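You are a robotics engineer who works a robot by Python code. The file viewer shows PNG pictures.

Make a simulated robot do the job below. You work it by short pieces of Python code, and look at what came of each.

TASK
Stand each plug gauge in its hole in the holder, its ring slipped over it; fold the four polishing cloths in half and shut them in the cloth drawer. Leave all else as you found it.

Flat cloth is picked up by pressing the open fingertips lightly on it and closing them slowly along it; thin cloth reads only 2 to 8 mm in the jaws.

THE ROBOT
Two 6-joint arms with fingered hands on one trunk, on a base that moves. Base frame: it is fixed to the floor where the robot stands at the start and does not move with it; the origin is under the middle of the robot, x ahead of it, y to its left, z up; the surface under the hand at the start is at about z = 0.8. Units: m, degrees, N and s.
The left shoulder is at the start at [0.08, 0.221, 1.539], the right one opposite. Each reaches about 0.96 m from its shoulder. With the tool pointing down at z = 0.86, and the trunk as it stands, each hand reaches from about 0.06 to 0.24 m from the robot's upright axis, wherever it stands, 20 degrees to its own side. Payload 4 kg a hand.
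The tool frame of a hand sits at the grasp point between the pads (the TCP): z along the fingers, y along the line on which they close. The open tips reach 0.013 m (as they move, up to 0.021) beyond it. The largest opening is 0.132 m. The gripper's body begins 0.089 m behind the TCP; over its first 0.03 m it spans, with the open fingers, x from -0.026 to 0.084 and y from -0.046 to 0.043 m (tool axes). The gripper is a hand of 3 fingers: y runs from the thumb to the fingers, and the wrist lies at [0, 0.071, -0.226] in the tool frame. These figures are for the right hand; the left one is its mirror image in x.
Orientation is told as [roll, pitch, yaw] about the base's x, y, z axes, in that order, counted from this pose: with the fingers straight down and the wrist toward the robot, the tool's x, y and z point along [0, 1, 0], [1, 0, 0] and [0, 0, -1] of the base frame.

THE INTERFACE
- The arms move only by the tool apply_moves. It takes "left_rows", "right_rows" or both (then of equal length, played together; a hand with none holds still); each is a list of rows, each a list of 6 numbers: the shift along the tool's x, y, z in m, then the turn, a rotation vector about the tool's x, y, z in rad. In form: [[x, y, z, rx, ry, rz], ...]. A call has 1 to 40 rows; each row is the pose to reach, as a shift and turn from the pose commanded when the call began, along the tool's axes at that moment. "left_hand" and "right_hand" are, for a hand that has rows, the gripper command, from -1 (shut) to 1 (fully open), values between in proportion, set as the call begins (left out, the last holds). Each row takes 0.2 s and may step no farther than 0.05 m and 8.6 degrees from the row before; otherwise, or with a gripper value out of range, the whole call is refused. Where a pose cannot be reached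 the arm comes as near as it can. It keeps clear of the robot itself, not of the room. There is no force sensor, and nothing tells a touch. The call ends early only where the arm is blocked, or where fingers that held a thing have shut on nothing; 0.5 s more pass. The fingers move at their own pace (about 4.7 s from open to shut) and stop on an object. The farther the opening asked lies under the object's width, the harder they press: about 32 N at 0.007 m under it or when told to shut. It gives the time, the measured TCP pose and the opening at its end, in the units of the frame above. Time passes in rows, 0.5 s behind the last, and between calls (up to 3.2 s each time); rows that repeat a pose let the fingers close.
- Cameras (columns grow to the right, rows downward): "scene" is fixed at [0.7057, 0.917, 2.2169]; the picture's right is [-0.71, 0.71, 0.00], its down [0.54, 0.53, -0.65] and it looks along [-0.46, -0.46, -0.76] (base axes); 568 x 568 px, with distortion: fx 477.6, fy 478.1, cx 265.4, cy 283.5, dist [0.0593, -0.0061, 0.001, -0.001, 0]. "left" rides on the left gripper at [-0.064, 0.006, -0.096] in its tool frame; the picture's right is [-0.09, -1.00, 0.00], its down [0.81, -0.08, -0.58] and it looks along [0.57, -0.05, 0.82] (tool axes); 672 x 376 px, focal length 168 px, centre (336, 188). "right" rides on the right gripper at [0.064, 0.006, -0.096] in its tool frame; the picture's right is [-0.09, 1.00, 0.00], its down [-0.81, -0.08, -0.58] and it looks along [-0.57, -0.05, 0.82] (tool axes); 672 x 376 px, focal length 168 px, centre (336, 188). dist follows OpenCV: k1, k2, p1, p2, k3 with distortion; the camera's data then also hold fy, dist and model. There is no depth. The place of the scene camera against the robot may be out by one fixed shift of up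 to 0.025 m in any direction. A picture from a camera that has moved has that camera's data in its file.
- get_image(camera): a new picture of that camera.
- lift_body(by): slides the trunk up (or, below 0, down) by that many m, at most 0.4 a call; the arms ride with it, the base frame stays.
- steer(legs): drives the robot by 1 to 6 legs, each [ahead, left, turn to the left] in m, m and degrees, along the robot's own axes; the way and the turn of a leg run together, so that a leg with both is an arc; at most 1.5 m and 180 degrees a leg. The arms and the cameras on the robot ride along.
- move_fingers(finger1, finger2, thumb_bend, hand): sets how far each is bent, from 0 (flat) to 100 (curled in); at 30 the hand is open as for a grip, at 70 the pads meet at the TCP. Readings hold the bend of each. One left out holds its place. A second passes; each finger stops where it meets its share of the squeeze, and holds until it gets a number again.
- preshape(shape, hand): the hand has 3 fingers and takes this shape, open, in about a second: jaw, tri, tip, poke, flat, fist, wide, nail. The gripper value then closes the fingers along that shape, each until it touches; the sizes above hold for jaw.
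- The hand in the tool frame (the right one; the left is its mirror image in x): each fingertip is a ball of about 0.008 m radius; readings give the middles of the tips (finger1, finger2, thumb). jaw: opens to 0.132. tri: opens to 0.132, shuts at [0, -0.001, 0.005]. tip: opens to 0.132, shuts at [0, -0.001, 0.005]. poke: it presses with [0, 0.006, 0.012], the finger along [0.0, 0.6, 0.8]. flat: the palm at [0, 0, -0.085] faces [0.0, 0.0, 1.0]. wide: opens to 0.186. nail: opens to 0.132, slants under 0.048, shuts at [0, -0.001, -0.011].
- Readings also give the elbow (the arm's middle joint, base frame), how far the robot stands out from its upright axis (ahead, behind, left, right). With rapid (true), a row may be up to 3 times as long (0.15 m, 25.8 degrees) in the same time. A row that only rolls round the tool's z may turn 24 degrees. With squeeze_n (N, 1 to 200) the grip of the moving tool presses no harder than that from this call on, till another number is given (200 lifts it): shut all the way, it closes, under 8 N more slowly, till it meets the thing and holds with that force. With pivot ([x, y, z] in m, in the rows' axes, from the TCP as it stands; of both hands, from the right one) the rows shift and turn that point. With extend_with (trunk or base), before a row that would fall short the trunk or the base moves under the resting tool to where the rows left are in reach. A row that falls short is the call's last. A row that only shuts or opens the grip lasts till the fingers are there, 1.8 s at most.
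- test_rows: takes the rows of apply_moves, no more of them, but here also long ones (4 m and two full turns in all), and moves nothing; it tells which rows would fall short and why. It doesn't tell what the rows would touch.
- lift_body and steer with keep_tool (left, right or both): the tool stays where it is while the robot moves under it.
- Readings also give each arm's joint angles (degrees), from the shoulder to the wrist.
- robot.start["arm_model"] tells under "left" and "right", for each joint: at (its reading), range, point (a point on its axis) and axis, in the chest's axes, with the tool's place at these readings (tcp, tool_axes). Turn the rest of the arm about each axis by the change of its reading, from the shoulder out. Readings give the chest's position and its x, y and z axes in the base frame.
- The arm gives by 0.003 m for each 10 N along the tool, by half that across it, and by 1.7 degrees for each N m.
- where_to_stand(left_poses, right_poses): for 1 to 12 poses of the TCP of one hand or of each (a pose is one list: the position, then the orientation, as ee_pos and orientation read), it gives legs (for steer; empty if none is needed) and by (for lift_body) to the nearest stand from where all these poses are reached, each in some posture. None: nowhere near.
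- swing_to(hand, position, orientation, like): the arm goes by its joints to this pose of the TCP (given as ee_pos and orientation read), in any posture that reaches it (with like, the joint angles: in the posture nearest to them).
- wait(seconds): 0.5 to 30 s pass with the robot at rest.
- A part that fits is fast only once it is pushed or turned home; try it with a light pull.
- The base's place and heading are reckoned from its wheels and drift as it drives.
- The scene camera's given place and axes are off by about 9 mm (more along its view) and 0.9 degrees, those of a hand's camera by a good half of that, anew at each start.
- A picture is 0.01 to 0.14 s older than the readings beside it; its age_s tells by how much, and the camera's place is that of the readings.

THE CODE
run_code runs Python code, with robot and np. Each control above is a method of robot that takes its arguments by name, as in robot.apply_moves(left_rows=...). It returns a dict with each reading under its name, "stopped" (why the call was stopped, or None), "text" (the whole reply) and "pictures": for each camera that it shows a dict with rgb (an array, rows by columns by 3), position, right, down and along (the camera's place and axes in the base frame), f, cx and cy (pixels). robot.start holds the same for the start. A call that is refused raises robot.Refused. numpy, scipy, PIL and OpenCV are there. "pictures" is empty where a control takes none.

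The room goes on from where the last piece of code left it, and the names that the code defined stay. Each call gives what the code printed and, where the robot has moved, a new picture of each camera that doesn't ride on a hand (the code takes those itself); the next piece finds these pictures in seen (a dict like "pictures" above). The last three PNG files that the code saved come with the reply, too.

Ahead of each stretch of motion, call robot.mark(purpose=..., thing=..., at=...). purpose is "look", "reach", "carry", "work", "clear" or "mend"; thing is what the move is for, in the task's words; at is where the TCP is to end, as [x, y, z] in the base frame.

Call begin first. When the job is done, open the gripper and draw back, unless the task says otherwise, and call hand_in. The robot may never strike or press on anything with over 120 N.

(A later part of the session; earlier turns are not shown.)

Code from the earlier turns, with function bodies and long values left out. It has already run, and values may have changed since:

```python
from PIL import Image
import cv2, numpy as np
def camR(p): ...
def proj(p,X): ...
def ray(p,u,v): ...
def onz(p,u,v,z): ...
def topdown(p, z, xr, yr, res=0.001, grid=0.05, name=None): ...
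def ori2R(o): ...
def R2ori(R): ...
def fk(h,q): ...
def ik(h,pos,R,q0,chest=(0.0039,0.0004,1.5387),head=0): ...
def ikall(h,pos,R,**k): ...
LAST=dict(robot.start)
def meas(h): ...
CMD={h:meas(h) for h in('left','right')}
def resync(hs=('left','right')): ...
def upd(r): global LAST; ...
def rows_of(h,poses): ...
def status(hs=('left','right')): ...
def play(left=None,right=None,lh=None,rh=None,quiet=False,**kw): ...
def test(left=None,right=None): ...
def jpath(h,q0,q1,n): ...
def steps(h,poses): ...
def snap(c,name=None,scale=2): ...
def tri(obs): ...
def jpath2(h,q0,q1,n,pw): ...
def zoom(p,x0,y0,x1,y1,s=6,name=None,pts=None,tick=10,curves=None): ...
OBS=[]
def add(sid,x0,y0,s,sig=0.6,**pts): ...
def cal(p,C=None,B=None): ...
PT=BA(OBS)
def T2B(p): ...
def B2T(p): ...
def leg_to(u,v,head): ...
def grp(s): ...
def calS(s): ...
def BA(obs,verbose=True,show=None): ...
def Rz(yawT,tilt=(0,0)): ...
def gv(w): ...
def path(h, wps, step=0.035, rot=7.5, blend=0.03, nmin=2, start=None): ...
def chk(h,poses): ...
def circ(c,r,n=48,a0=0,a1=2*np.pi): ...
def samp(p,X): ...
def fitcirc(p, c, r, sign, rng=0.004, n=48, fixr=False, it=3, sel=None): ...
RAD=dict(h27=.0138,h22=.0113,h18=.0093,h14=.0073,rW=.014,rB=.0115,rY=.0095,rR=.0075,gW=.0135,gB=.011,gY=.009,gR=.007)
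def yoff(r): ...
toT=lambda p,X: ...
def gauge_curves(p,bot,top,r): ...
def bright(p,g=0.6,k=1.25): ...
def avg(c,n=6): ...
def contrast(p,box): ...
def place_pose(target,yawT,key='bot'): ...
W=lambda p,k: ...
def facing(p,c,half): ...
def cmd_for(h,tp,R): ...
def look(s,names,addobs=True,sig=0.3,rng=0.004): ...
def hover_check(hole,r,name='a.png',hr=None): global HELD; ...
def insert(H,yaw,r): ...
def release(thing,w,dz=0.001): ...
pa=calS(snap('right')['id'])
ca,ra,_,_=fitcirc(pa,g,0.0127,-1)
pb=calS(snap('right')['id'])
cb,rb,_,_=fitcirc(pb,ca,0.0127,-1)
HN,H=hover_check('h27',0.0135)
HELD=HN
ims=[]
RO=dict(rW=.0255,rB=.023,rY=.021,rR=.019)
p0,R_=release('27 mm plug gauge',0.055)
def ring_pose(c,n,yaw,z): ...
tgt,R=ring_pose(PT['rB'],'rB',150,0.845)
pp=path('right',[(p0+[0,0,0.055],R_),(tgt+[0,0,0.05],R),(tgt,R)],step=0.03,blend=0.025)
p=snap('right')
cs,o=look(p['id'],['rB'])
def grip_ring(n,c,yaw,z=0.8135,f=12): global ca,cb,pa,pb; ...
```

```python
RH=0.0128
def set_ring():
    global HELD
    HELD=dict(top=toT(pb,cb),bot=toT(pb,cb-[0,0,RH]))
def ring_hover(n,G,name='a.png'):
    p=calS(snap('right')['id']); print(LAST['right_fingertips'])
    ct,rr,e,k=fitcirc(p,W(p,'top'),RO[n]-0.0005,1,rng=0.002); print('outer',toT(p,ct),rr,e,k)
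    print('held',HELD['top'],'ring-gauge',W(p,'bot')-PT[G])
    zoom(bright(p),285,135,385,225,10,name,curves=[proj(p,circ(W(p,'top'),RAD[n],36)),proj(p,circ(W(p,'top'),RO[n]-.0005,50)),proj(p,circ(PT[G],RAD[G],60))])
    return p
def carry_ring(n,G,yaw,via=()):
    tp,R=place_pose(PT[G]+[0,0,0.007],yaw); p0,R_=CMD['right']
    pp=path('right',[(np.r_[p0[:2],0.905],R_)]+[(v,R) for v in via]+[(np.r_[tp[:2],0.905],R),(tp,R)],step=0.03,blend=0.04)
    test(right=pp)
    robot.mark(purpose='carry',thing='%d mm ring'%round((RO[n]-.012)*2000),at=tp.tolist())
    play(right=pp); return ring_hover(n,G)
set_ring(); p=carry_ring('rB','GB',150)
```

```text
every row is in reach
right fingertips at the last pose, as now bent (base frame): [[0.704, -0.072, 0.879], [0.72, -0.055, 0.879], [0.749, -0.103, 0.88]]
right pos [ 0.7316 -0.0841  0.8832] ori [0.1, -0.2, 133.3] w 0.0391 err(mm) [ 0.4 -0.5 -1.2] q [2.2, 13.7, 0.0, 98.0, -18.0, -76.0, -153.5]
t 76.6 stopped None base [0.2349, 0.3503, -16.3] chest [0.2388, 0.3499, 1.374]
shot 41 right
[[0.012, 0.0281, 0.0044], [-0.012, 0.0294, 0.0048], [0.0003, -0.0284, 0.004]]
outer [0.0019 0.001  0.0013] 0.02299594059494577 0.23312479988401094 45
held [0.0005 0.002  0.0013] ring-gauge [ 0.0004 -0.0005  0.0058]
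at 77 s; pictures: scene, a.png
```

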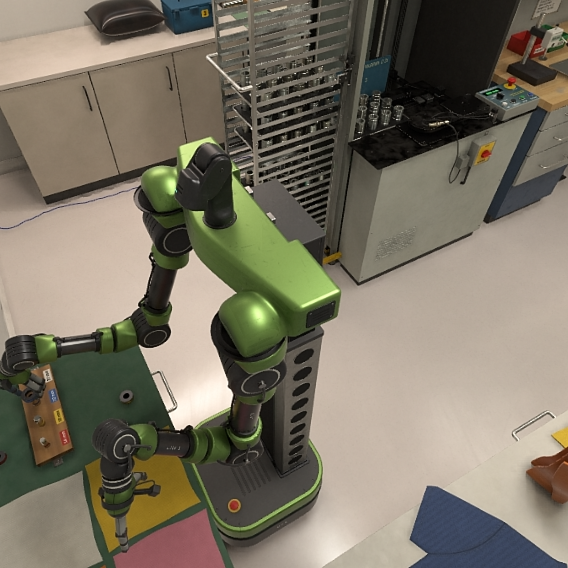

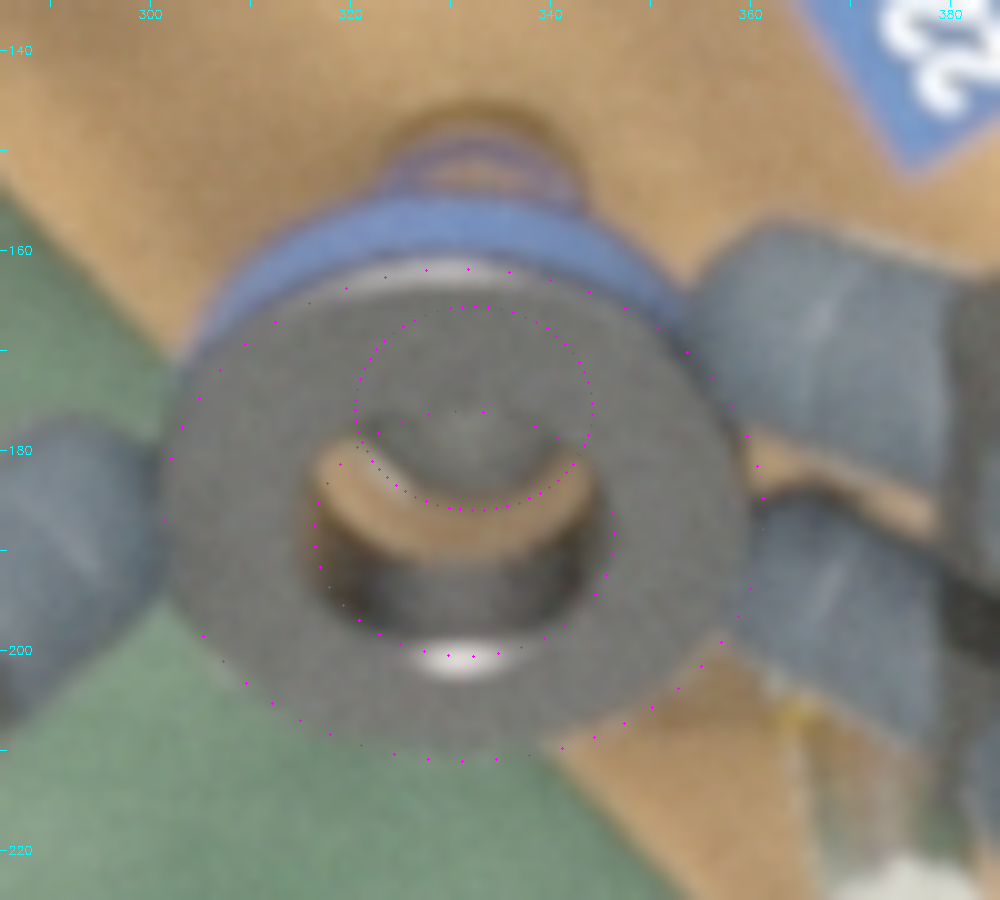

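```python
def away(p,c,half):
    a=np.arctan2(*(c-p['position'])[1::-1]); return lambda w: np.abs((w-a+np.pi)%(2*np.pi)-np.pi)<np.radians(half)
def ring_fit(p,n,G,name='a.png',sg=1):
    r=RO[n]-0.012
    b=W(p,'bot')+[0,0,0.0008]
    c1,_,e1,k1=fitcirc(p,b,r+0.0005,-1,rng=0.0025,n=120,fixr=True,sel=away(p,b,60))
    g=PT[G]-[0,0,0.0003]
    c2,_,e2,k2=fitcirc(p,g,r-0.0007,sg,rng=0.002,n=120,fixr=True,sel=away(p,g,45))
    c3,_,e3,k3=fitcirc(p,PT['h%d'%round(r*2000)],r+.0005,1,rng=0.002,n=120,fixr=True,sel=facing(p,g,50))
    T=p['tR'].T
    print('bore',T@(c1-b),e1,k1,'gauge',T@(c2-g),e2,k2,'hole',T@(c3-PT['h%d'%round(r*2000)]),e3,'ring-gauge (tool)',T@(c1-c2))
    zoom(bright(p),300,140,365,210,14,name,curves=[proj(p,circ(c1,r+.0005,60)),proj(p,circ(c2,r-.0007,60)),proj(p,circ(c3,r+.0005,60))])
    return c1-b,c2-g
d1,d2=ring_fit(p,'rB','GB')
```

```text
bore [ 0.0005 -0.0007 -0.    ] 0.11746834892274305 40 gauge [0.0004 0.0003 0.    ] 0.33337212831691715 30 hole [0.0004 0.     0.    ] 0.13601510265117897 ring-gauge (tool) [ 0.0002 -0.0017 -0.0069]
at 77 s; pictures: a.png
```

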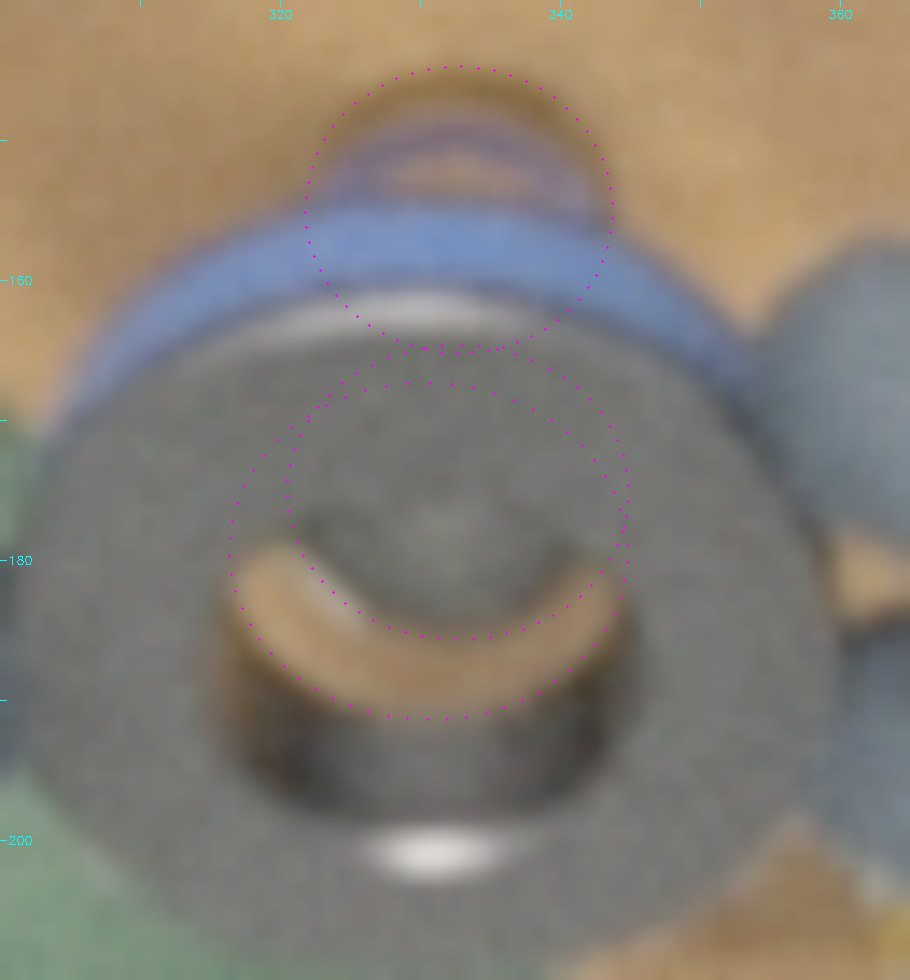

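```python
def slip(n,G,yaw,dr,dg):
    # dr: ring shift in tool axes, dg: gauge shift in tool axes
    R=meas('right')[1]
    HELD['top']=HELD['top']+dr; HELD['bot']=HELD['bot']+dr; g=PT[G]+R@np.array(dg); g[2]=PT[G][2]
    e0=(meas('right')[0]-CMD['right'][0])[2]
    pp=[cmd_for('right',*place_pose(g+[0,0,dz],yaw)) for dz in(0.004,0.0015,-0.001,-0.004,-0.007)]
    robot.mark(purpose='carry',thing='%d mm ring'%round((RO[n]-.012)*2000),at=(pp[-1][0]-[0,0,0.035]).tolist())
    pre=calS(snap('right')['id']); c0,_,_,_=fitcirc(pre,W(pre,'top'),RO[n]-0.0005,1,rng=0.002)
    play(right=pp); p=calS(snap('right')['id']); e1=(meas('right')[0]-CMD['right'][0])[2]
    c1,_,_,_=fitcirc(p,W(p,'top'),RO[n]-0.0005,1,rng=0.002); d=toT(p,c1)-toT(pre,c0); print('defl',e1-e0,'ring shift',d)
    zoom(bright(p),285,135,385,225,8,'b.png')
    if e1-e0>0.0018 or np.linalg.norm(d)>0.002: print('NOT FREE'); return False
    p0,R=CMD['right']; D=W(p,'bot')[2]-0.8214+0.0003
    play(right=[(p0-[0,0,D*s],R) for s in(0.18,0.42,0.66,0.85,0.95,1.0)]); p=calS(snap('right')['id']); print('ring bottom z',W(p,'bot')[2])
    zoom(bright(p),285,135,385,225,8,'a.png'); return True
slip('rB','GB',150,[0.0005,-0.0008,0],[0.0003,0,0])
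```

```text
shot 42 right
right pos [ 0.7307 -0.0833  0.8701] ori [0.1, -0.3, 132.8] w 0.0391 err(mm) [ 0.2 -0.9 -1.4] q [2.1, 13.1, 0.0, 96.7, -18.5, -74.3, -152.3]
t 78.4 stopped None base [0.2349, 0.3503, -16.3] chest [0.239, 0.3498, 1.3739]
shot 43 right
defl -0.00027116552643413616 ring shift [-0.0004  0.0001 -0.    ]
right pos [ 0.7308 -0.0831  0.8365] ori [0.1, -0.1, 132.7] w 0.0394 err(mm) [ 0.3 -0.7 -0.1] q [2.0, 12.2, 0.0, 92.2, -19.2, -69.1, -150.4]
t 79.9 stopped None base [0.2349, 0.3503, -16.3] chest [0.2386, 0.3501, 1.374]
shot 44 right
ring bottom z 0.8224264265736521
at 80 s; pictures: scene, b.png, a.png
```

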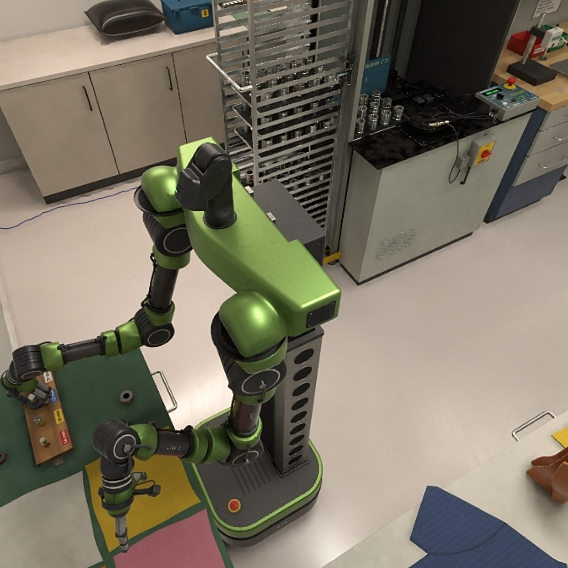

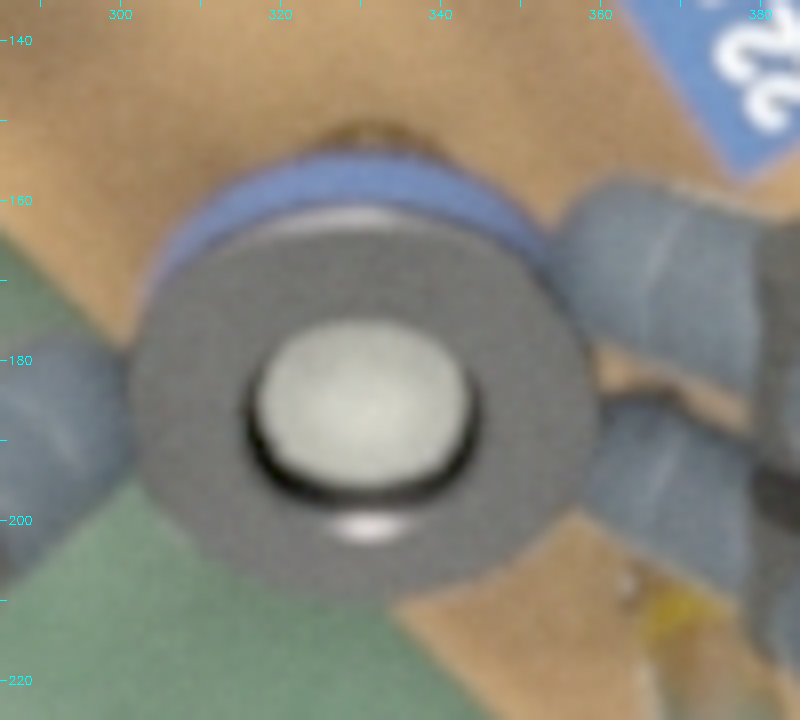

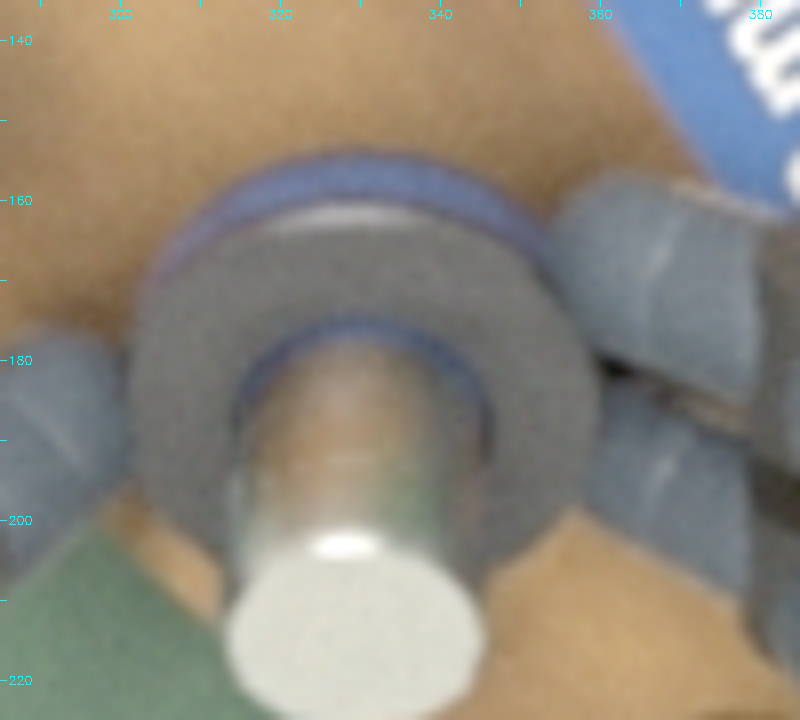

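```python
def to_ring(n,yaw,prev,wprev):
    p0,R_=release(prev,wprev,dz=0.0005)
    tgt,R=ring_pose(PT[n],n,yaw,0.845)
    pp=path('right',[(np.r_[p0[:2],0.905],R_),(np.r_[tgt[:2],0.895],R),(tgt,R)],step=0.03,blend=0.025)
    test(right=pp)
    robot.mark(purpose='reach',thing='%d mm ring'%round((RO[n]-.012)*2000),at=tgt.tolist())
    play(right=pp,rh=gv(2*RO[n]+0.02)); p=snap('right','b.png')
    cs,o=look(p['id'],[n]); return o[n]
c=to_ring('rY',150,'22 mm ring',0.062)
if np.linalg.norm(c-PT['rY'])<0.003: grip_ring('rY',c,150)
```

```text
every row is in reach
right fingertips at the last pose, as now bent (base frame): [[0.49, 0.112, 0.839], [0.506, 0.13, 0.839], [0.553, 0.061, 0.84]]
right pos [ 0.7301 -0.0824  0.8803] ori [0.1, -0.2, 132.7] w 0.0611 err(mm) [ 204.9 -173.9   35.3] q [2.0, 13.4, 0.0, 98.0, -18.4, -75.8, -152.7]
t 82.7 stopped stopped in row 3 (right hand): the held thing left the tool; the commanded pose is now the measured one base [0.2349, 0.3503, -16.3] chest [0.2388, 0.35, 1.3739]
time_s: 82.7
left_ee_pos: [0.7047, 0.4596, 0.9996]
left_orientation: [-0.2, -0.3, -136.5]
left_width: 0.1318
left_shape: jaw
left_bend: [30.0, 30.0, 30.0]
left_fingertips: [[-0.0116, 0.0747, 0.0048], [0.0116, 0.0744, 0.0055], [-0.0001, -0.0744, 0.0046]]
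left_joint angles: [-8.1, 1.1, 0.0, 136.4, -40.7, -114.1, -136.7]
left_elbow: [0.417, 0.52, 1.0]
right_ee_pos: [0.7301, -0.0824, 0.8803]
right_orientation: [0.1, -0.2, 132.7]
right_width: 0.0611
right_shape: jaw
right_bend: [51.0, 52.0, 51.0]
right_fingertips: [[0.0122, 0.0386, 0.0054], [-0.0111, 0.0383, 0.005], [0.0005, -0.0401, 0.0035]]
right_joint angles: [2.0, 13.4, 0.0, 98.0, -18.4, -75.8, -152.7]
right_elbow: [0.366, 0.0769, 1.018]
right joints allow a turn about the tool's z of: [80.0, -10.0]
trunk travel left (down, up): [-0.627, 0.213]
robot x, y, heading: [0.2349, 0.3503, -16.3]
stands out: [0.67, 0.29, 0.32, 0.35]
chest position: [0.2388, 0.35, 1.3739]
chest axes: [[0.9576, -0.2881, -0.0021], [0.2881, 0.9576, 0.0001], [0.002, -0.0006, 1.0]]
stopped in row 3 (right hand): the held thing left the tool; the commanded pose is now the measured one
shot 45 right
45 rY d(mm) [-1.28  0.96] dia 17.12 res 0.2 48 
Traceback (most recent call last):
  File "code41", line 10, in <module>
    if np.linalg.norm(c-PT['rY'])<0.003: grip_ring('rY',c,150)
                                         ~~~~~~~~~^^^^^^^^^^^^
  File "code37", line 6, in grip_ring
    play(right=pp,rh=gv(2*RO[n]+0.012)); pa=calS(snap('right')['id'])
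    ~~~~^^^^^^^^^^^^^^^^^^^^^^^^^^^^^^^
  File "code4", line 27, in play
    r=robot.apply_moves(**a,**kw); upd(r)
Refused: row 1 steps farther than a row can; nothing moved
at 83 s; pictures: scene, b.png
```

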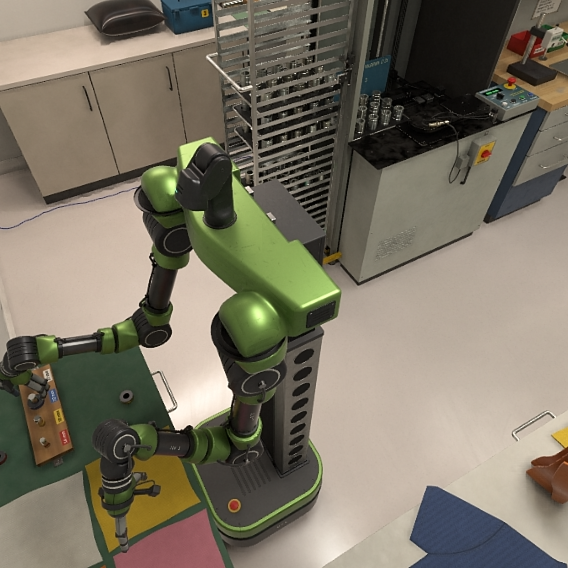

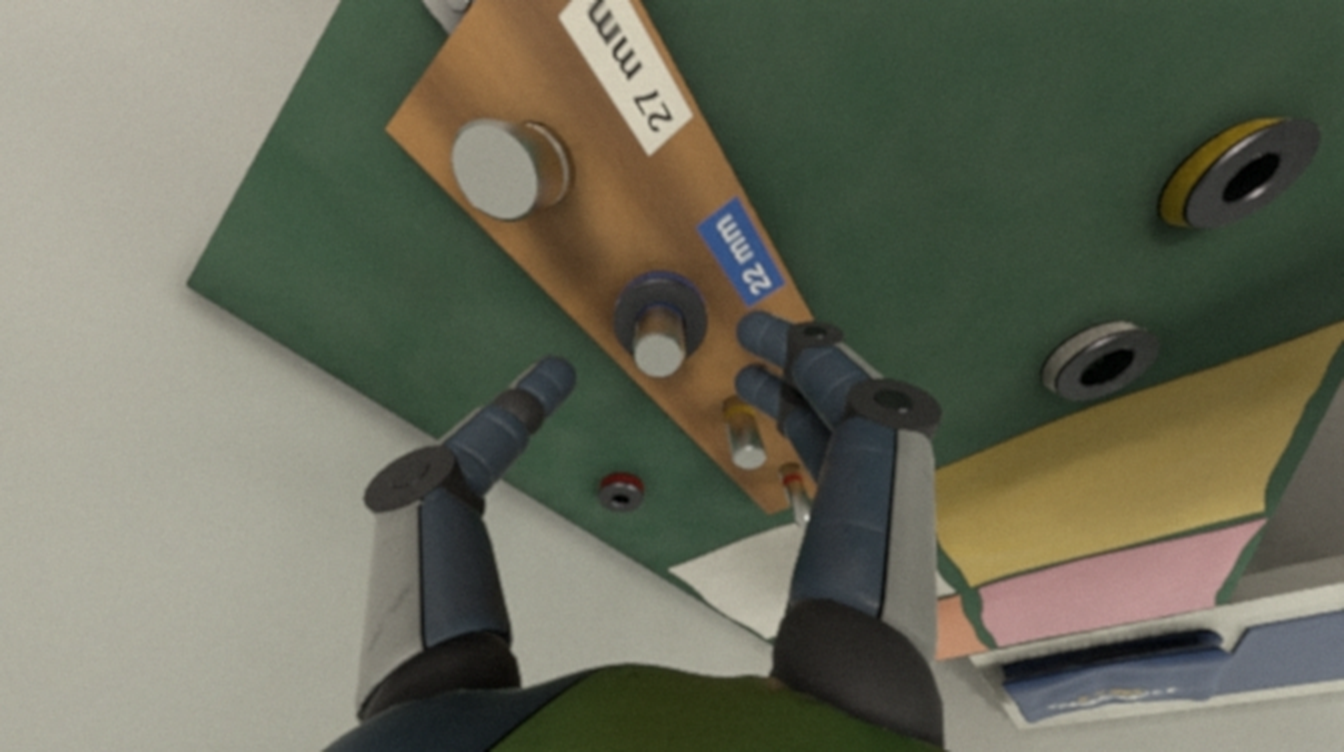

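```python
_play=play
class Stop(Exception): pass
def play(*a,**k):
    r=_play(*a,**k)
    if r['stopped']: raise Stop(r['stopped'])
    return r
OBS[:]=[o for o in OBS if o[0]!=45]
n='rY'; p0,R_=CMD['right']; tgt,R=ring_pose(PT[n],n,150,0.845)
pp=path('right',[(np.r_[p0[:2]*0.9+tgt[:2]*0.1,0.903],R_),(np.r_[tgt[:2],0.885],R),(tgt,R)],step=0.03,blend=0.03)
robot.mark(purpose='reach',thing='18 mm ring',at=tgt.tolist())
play(right=pp); p=snap('right'); cs,o=look(p['id'],[n]); c=o[n]
if np.linalg.norm(c-PT['rY'])<0.003: grip_ring('rY',c,150)
```

```text
right pos [0.5249 0.0914 0.8452] ori [0.2, 0.0, 133.2] w 0.0617 err(mm) [-0.3 -0.1  0.2] q [-23.7, -22.9, 0.0, 128.8, -31.8, -81.1, -128.4]
t 85.6 stopped None base [0.2349, 0.3503, -16.3] chest [0.2377, 0.3504, 1.374]
shot 46 right
46 rY d(mm) [-0.03 -0.13] dia 18.64 res 0.23 48 
right pos [0.5257 0.0913 0.8143] ori [-0.3, 0.0, 132.7] w 0.0527 err(mm) [ 0.3 -0.2  1. ] q [-23.4, -23.5, 0.0, 124.0, -32.1, -76.3, -125.1]
t 87.0 stopped None base [0.2349, 0.3503, -16.3] chest [0.2373, 0.3504, 1.374]
shot 47 right
right pos [0.5253 0.0921 0.814 ] ori [-0.3, -0.2, 132.7] w 0.0366 err(mm) [-0.1  0.6  0.7] q [-23.4, -23.5, 0.0, 124.0, -32.0, -76.4, -125.1]
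t 88.5 stopped None base [0.2349, 0.3503, -16.3] chest [0.2373, 0.3508, 1.374]
shot 48 right
[[0.0124, 0.0249, 0.0051], [-0.0114, 0.0249, 0.005], [-0.0005, -0.0246, 0.0035]]
[0.0013 0.0013 0.0018] [0.0016 0.0008 0.0015] 0.009371664830885607 0.009405217956915492 [-0.0003  0.0002  0.    ]
at 89 s; pictures: scene, a.png
```

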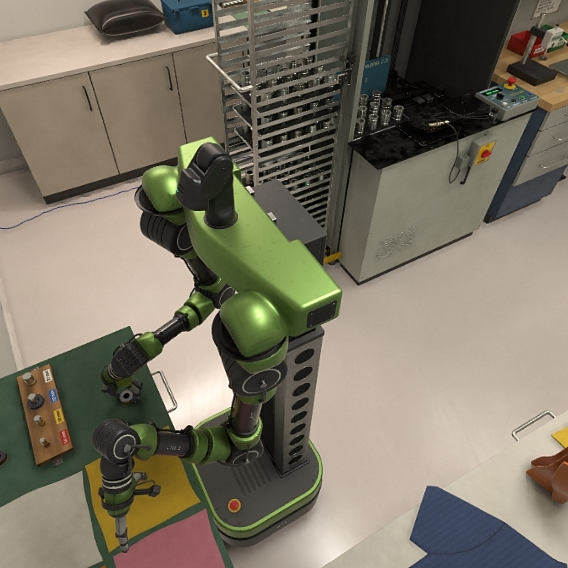

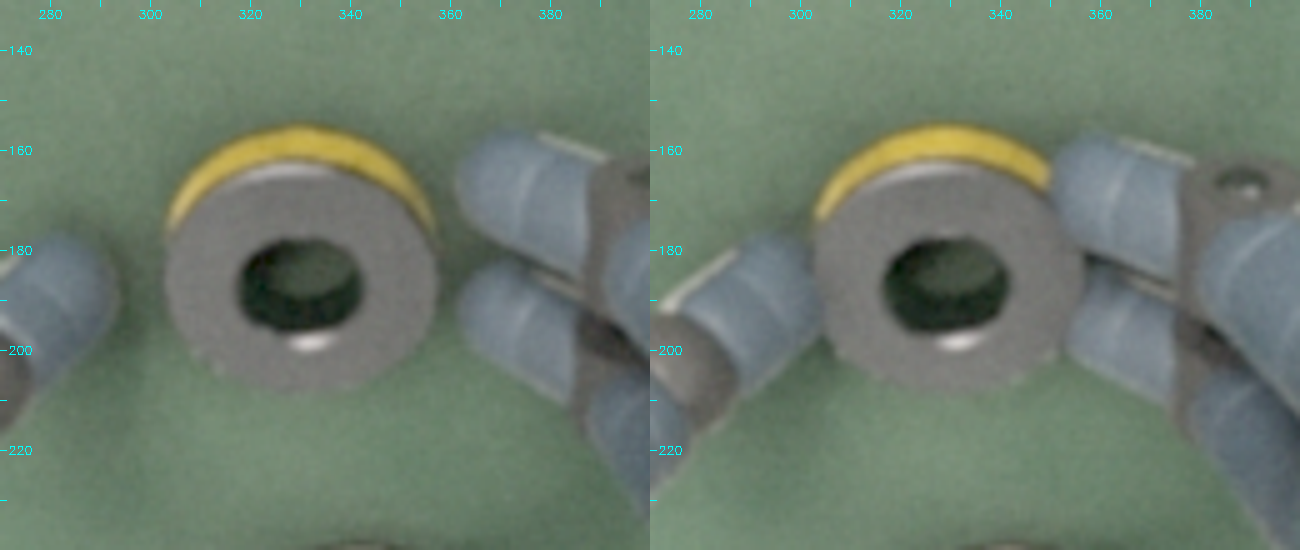

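```python
PT['GY'][:2]=[0.7520,-0.0073]
set_ring(); p=carry_ring('rY','GY',150); d1,d2=ring_fit(p,'rY','GY','b.png')
```

```text
every row is in reach
right fingertips at the last pose, as now bent (base frame): [[0.728, 0.003, 0.88], [0.745, 0.02, 0.881], [0.771, -0.025, 0.882]]
right pos [ 0.7537 -0.0069  0.8854] ori [-0.3, -0.1, 132.7] w 0.036 err(mm) [-0.  -0.2  0.7] q [-7.8, 14.1, 0.0, 97.9, -23.7, -79.4, -144.1]
t 91.8 stopped None base [0.2349, 0.3503, -16.3] chest [0.2388, 0.3501, 1.374]
shot 49 right
[[0.0124, 0.0249, 0.0051], [-0.0114, 0.0249, 0.005], [0.0003, -0.0267, 0.0029]]
outer [0.0023 0.0005 0.0015] 0.0210456061078263 0.2227314932329652 47
held [0.0016 0.0008 0.0015] ring-gauge [ 0.     -0.0002  0.0077]
bore [-0.0002 -0.0006 -0.    ] 0.166333933903833 40 gauge [ 0.0009  0.0008 -0.    ] 0.19712567362522182 30 hole [ 0.0006  0.0001 -0.    ] 0.08443423371545886 ring-gauge (tool) [-0.001  -0.0016 -0.0088]
at 92 s; pictures: scene, a.png, b.png
```

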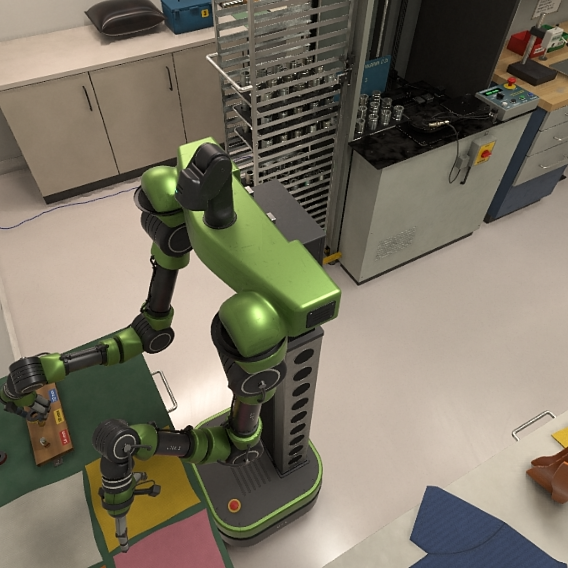

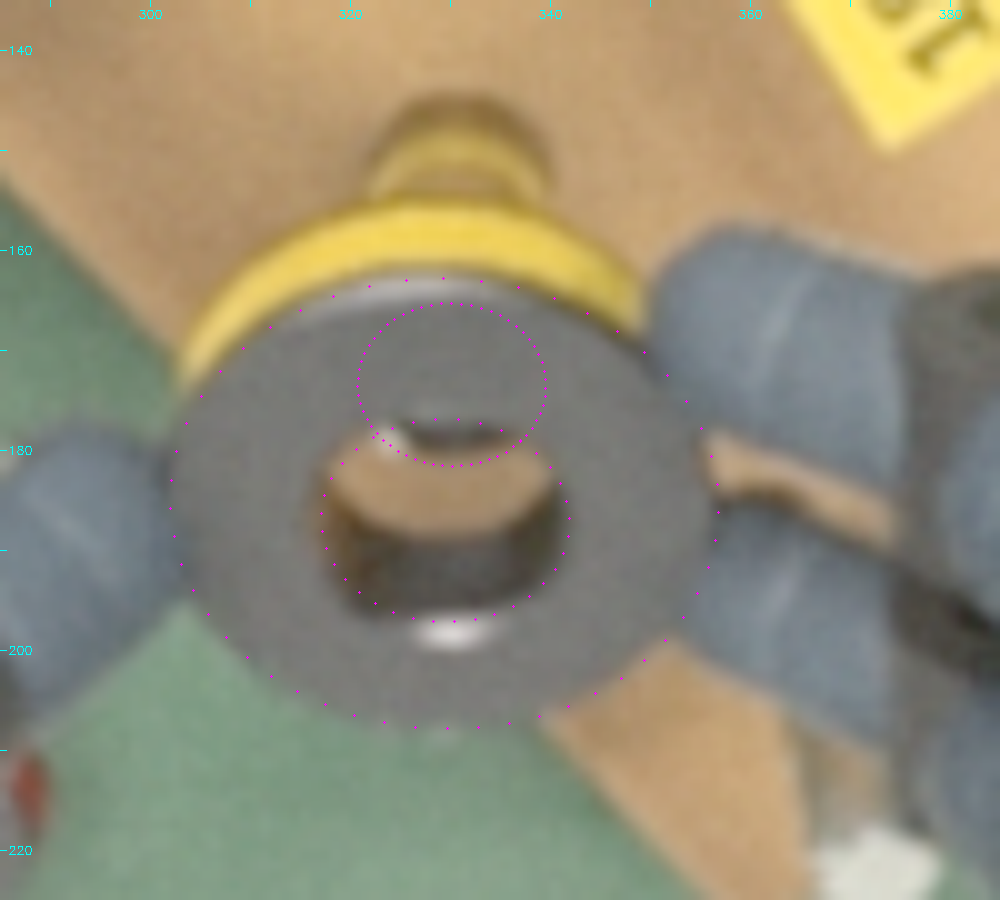

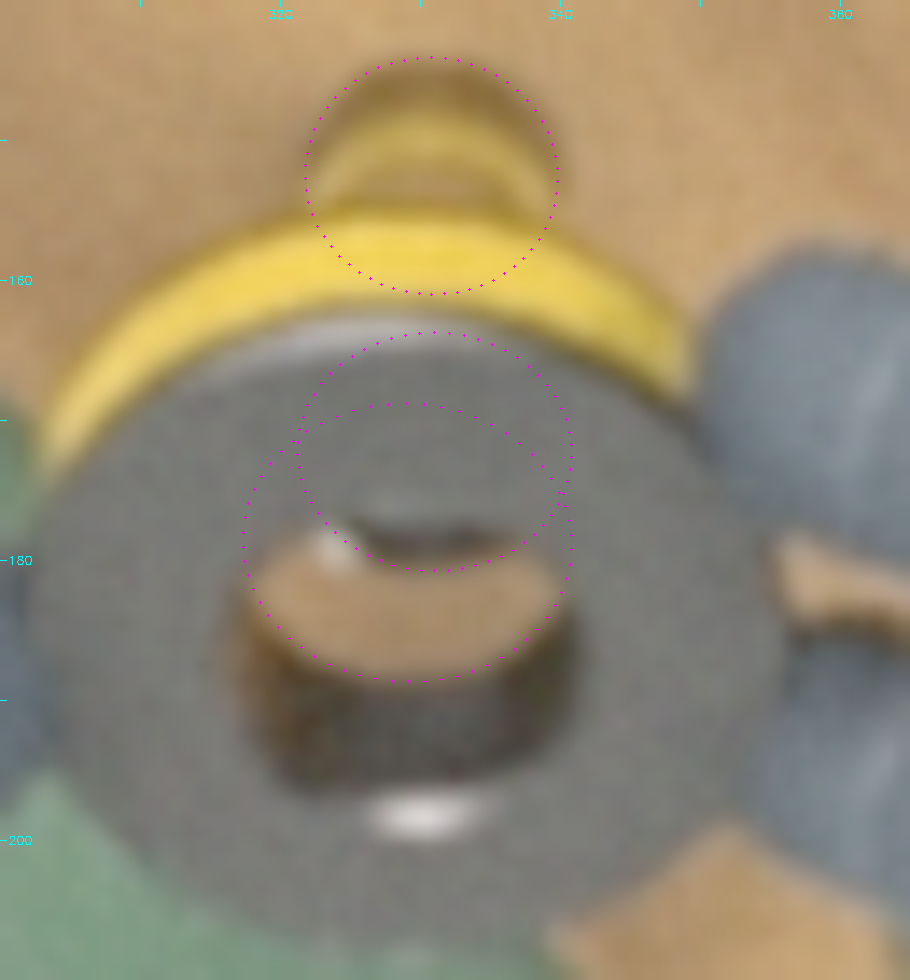

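```python
slip('rY','GY',150,[0.0,-0.0005,0],[0.0005,0.0002,0])
```

```text
shot 50 right
right pos [ 0.7529 -0.0059  0.8705] ori [-0.3, -0.1, 133.2] w 0.036 err(mm) [0.  0.5 0.4] q [-7.8, 13.3, 0.0, 96.4, -23.6, -77.2, -143.5]
t 93.2 stopped None base [0.2349, 0.3503, -16.3] chest [0.2391, 0.3501, 1.3739]
shot 51 right
defl -0.00023040180212041683 ring shift [ 0.0001  0.0002 -0.    ]
right pos [ 0.7526 -0.0061  0.836 ] ori [-0.3, -0.1, 133.2] w 0.0363 err(mm) [-0.3  0.3  1. ] q [-7.8, 12.4, 0.0, 91.8, -24.2, -72.1, -141.3]
t 94.8 stopped None base [0.2349, 0.3503, -16.3] chest [0.2388, 0.3502, 1.374]
shot 52 right
ring bottom z 0.8216691719597707
at 95 s; pictures: scene, b.png, a.png
```

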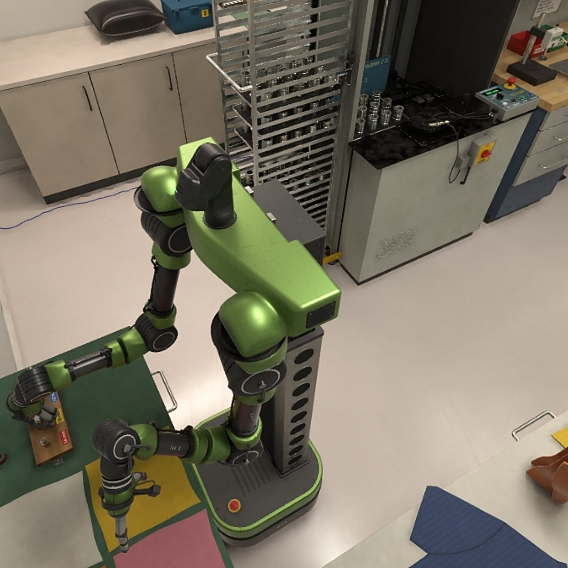

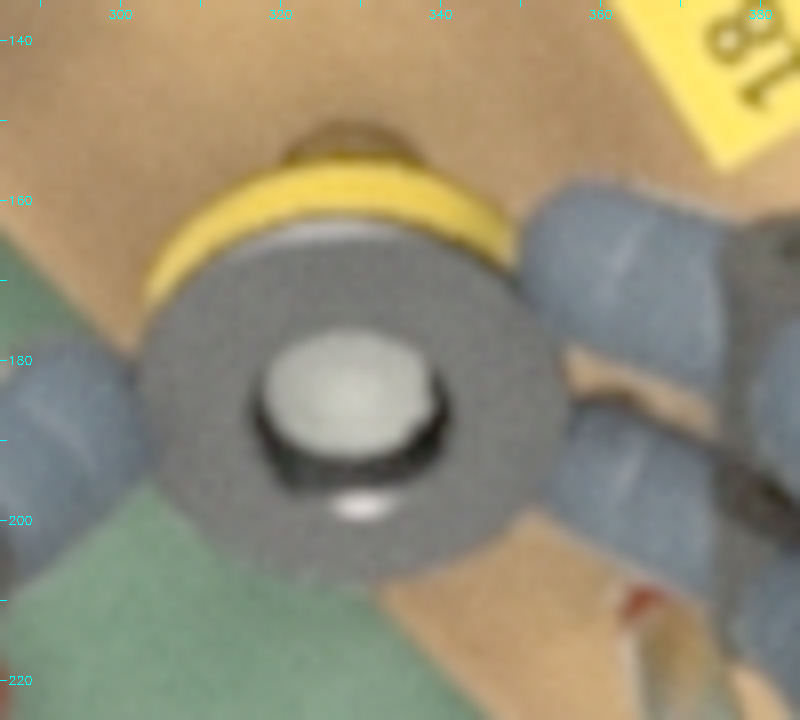

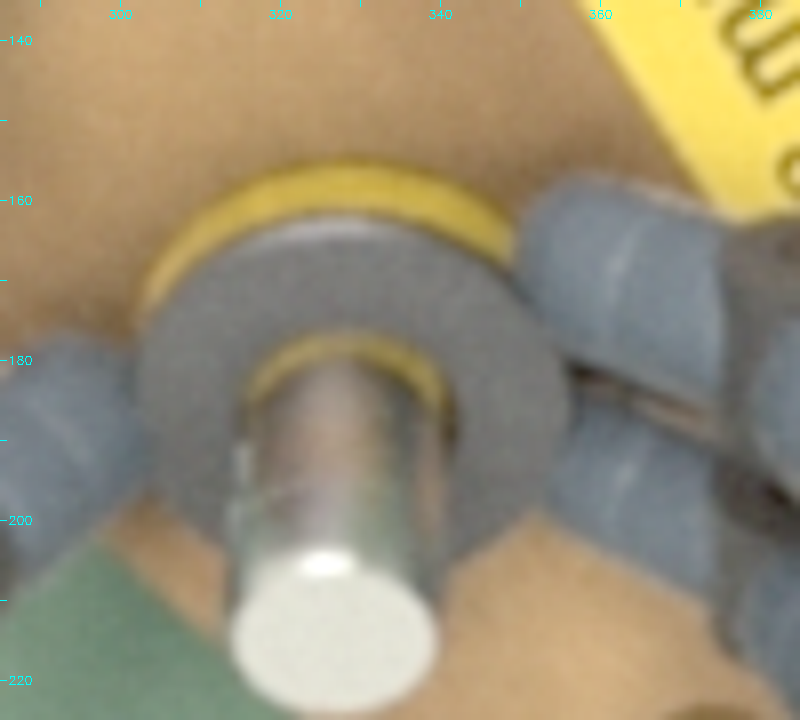

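```python
c=to_ring('rW',150,'18 mm ring',0.064)
if np.linalg.norm(c-PT['rW'])<0.003: grip_ring('rW',c,150,z=0.814,f=14)
```

```text
every row is in reach
right fingertips at the last pose, as now bent (base frame): [[0.564, 0.181, 0.84], [0.581, 0.197, 0.84], [0.619, 0.139, 0.842]]
right pos [0.5985 0.1613 0.8457] ori [-0.2, -0.1, 133.2] w 0.0716 err(mm) [-0.3 -0.1  0.7] q [-34.5, -9.1, 0.0, 117.9, -35.3, -89.0, -121.1]
t 99.8 stopped None base [0.2349, 0.3503, -16.3] chest [0.2381, 0.3506, 1.374]
shot 53 right
53 rW d(mm) [ 0.13 -0.28] dia 27.42 res 0.19 48 
right pos [0.5989 0.1617 0.8146] ori [0.3, -0.2, 132.7] w 0.0623 err(mm) [-0.4  0.5  1.3] q [-34.7, -9.5, 0.0, 113.0, -35.9, -85.5, -117.8]
t 100.9 stopped None base [0.2349, 0.3503, -16.3] chest [0.238, 0.3506, 1.374]
shot 54 right
right pos [0.599  0.1618 0.8142] ori [0.2, -0.2, 132.7] w 0.0446 err(mm) [-0.3  0.6  0.9] q [-34.7, -9.5, 0.0, 112.9, -35.8, -85.4, -117.7]
t 103.0 stopped None base [0.2349, 0.3503, -16.3] chest [0.238, 0.3507, 1.374]
shot 55 right
[[0.0115, 0.0317, 0.0048], [-0.0118, 0.0314, 0.0046], [0.0, -0.0298, 0.0042]]
[0.0014 0.0002 0.0021] [0.0014 0.0013 0.0017] 0.01386592955995097 0.013866290727108592 [-0.0007  0.0009  0.    ]
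at 103 s; pictures: scene, b.png, a.png
```

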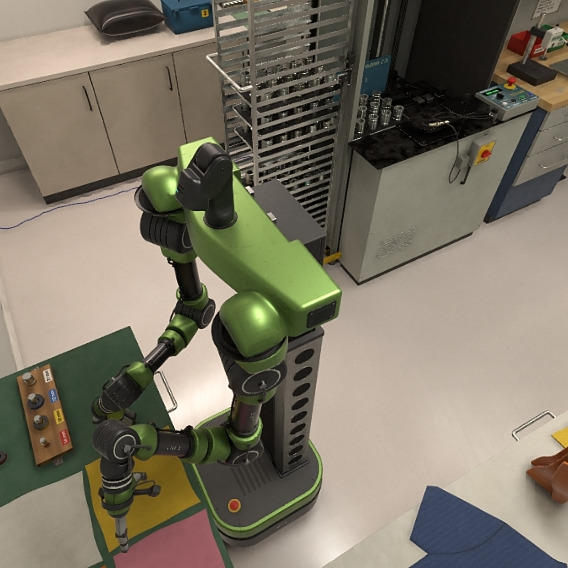

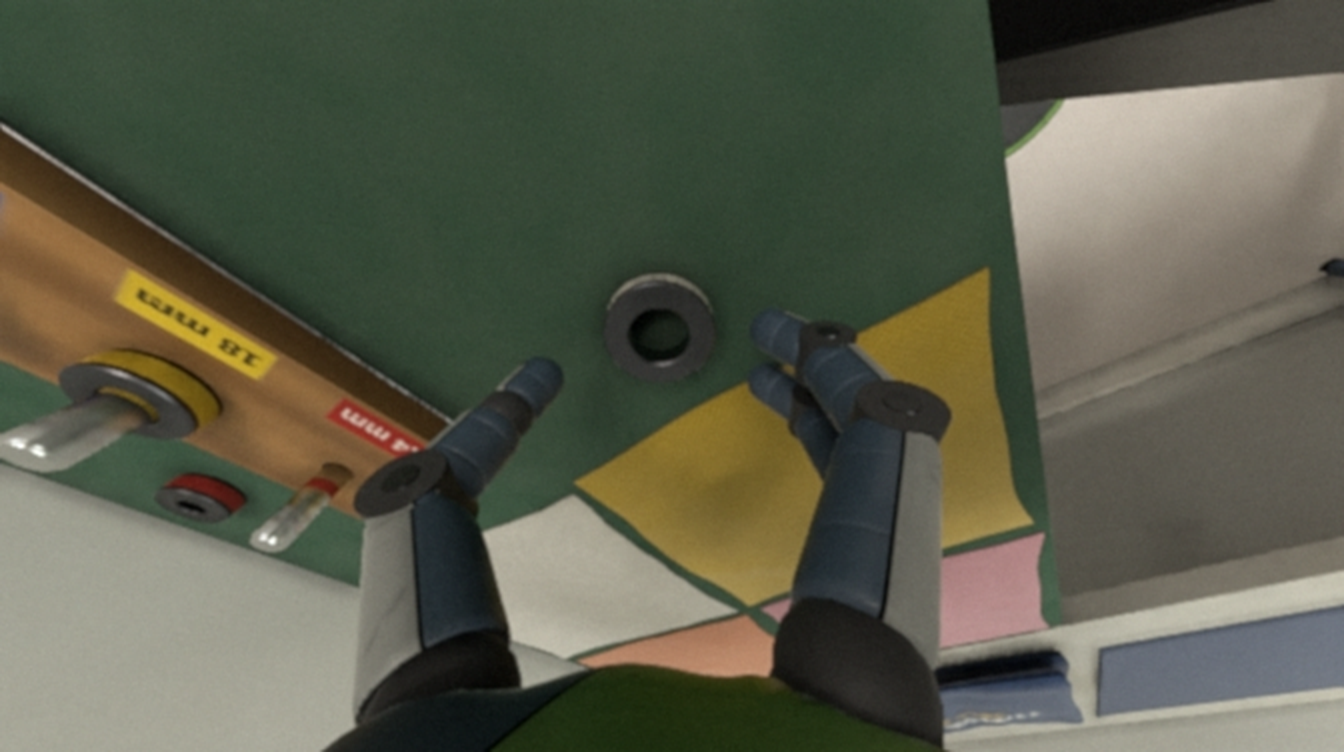

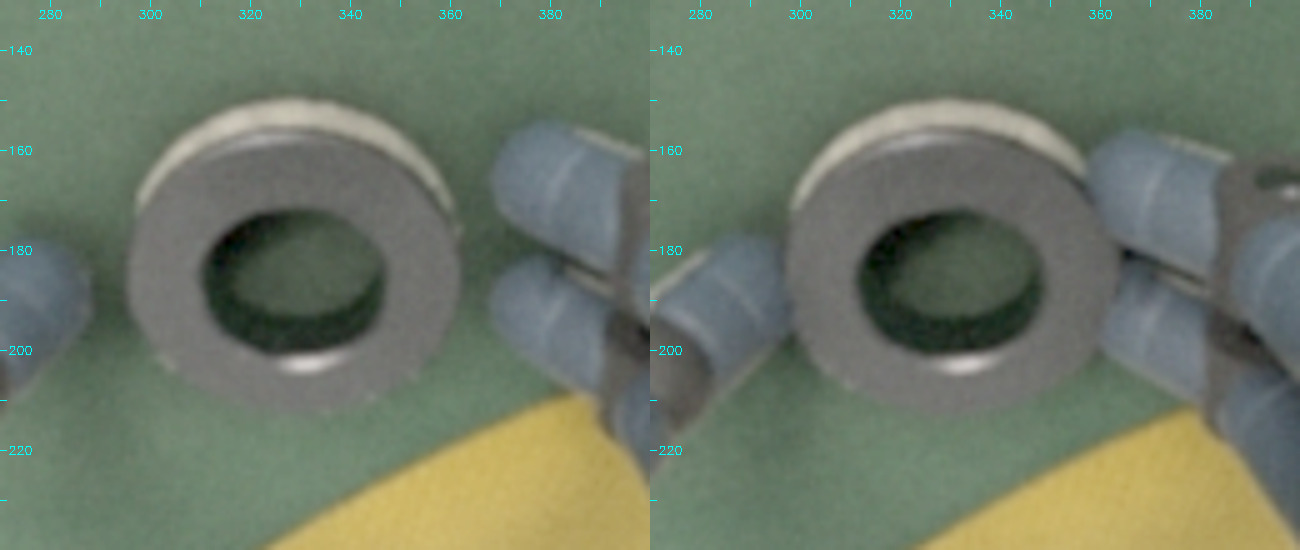

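```python
set_ring(); p=carry_ring('rW','GW',140); d1,d2=ring_fit(p,'rW','GW','b.png')
```

```text
every row is in reach
right fingertips at the last pose, as now bent (base frame): [[0.682, -0.141, 0.88], [0.702, -0.128, 0.88], [0.725, -0.185, 0.881]]
right pos [ 0.7079 -0.1603  0.8846] ori [0.2, -0.4, 123.2] w 0.045 err(mm) [-0.7 -0.3 -0.1] q [10.7, 16.0, 0.0, 95.2, -19.0, -76.1, -151.9]
t 107.0 stopped None base [0.2349, 0.3503, -16.3] chest [0.2388, 0.3497, 1.374]
shot 56 right
[[0.0115, 0.0317, 0.0048], [-0.0118, 0.0314, 0.0046], [0.0, -0.0298, 0.0042]]
outer [0.0016 0.0013 0.0017] 0.0255660379336646 0.18341846256117283 46
held [0.0014 0.0013 0.0017] ring-gauge [-0.0007 -0.0002  0.0069]
bore [0.0008 0.0026 0.    ] 0.5687627265945541 40 gauge [-0.0004  0.0013  0.    ] 0.2539207622758227 30 hole [0.0007 0.0005 0.    ] 0.06237422516403631 ring-gauge (tool) [ 0.0019  0.0016 -0.0079]
at 107 s; pictures: scene, a.png, b.png
```

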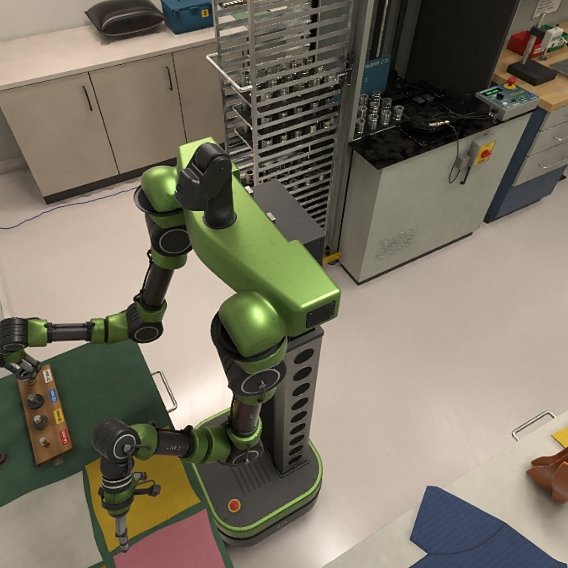

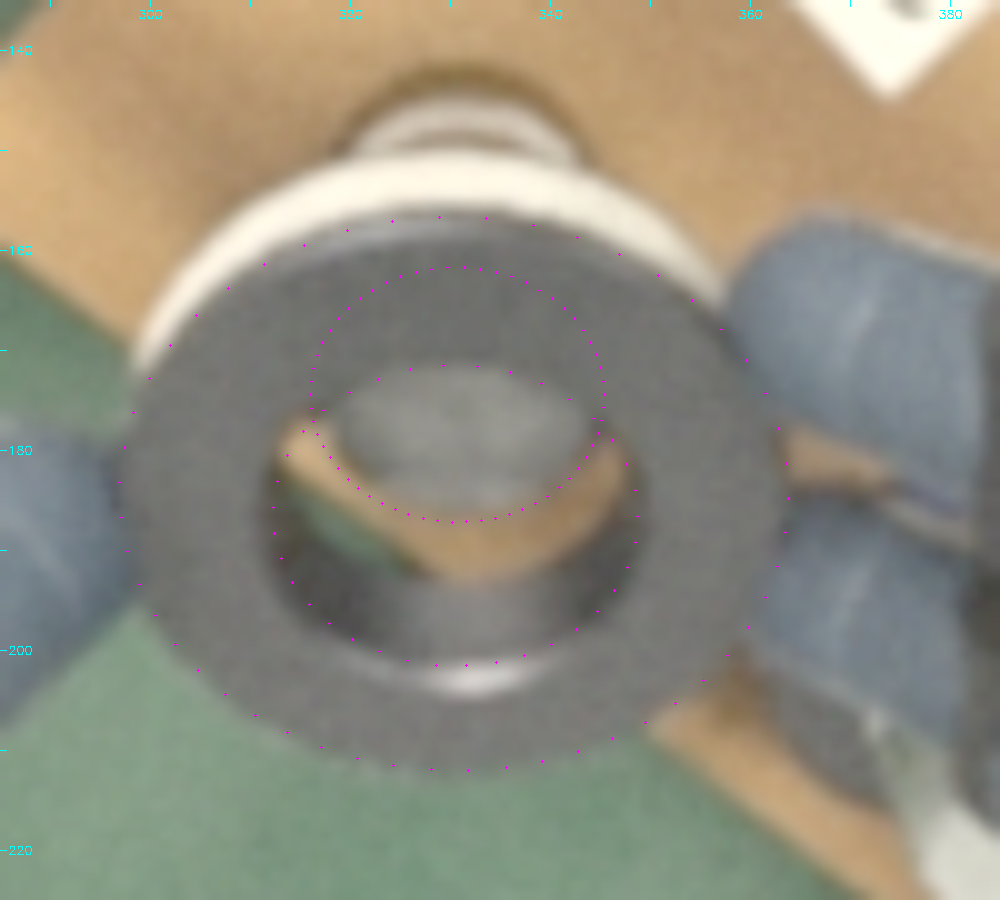

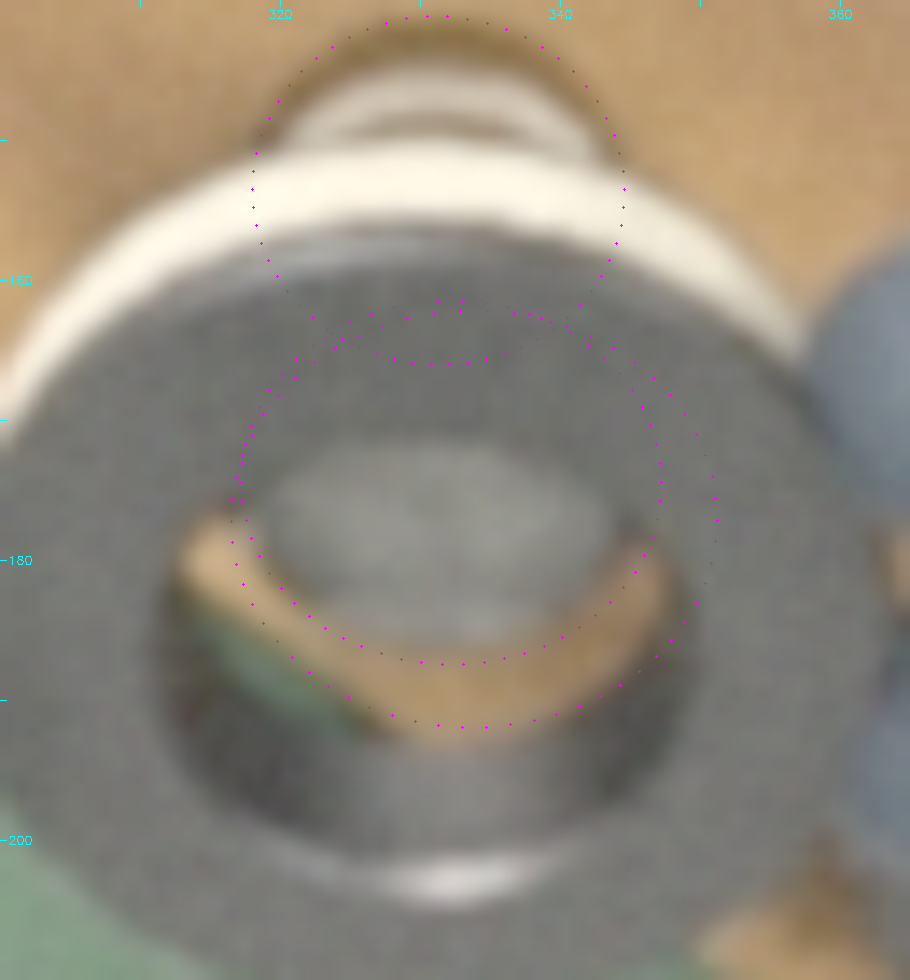

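```python
slip('rW','GW',140,[0.0,-0.0002,0],[0.0005,0.0003,0])
```

```text
shot 57 right
right pos [ 0.7086 -0.1599  0.8708] ori [0.1, 0.0, 122.7] w 0.045 err(mm) [-0.  -0.3 -0.1] q [10.4, 15.3, 0.0, 93.7, -19.8, -73.8, -150.4]
t 108.8 stopped None base [0.2349, 0.3503, -16.3] chest [0.239, 0.3495, 1.3739]
shot 58 right
defl 5.2140124931931986e-05 ring shift [ 0.     -0.0003 -0.    ]
right pos [ 0.7089 -0.1597  0.8368] ori [0.1, 0.0, 122.7] w 0.045 err(mm) [ 0.3 -0.1  1.2] q [10.4, 14.5, 0.0, 89.1, -20.4, -68.8, -148.4]
t 110.4 stopped None base [0.2349, 0.3503, -16.3] chest [0.2388, 0.3495, 1.3739]
shot 59 right
ring bottom z 0.8223457619611692
at 110 s; pictures: scene, b.png, a.png
```

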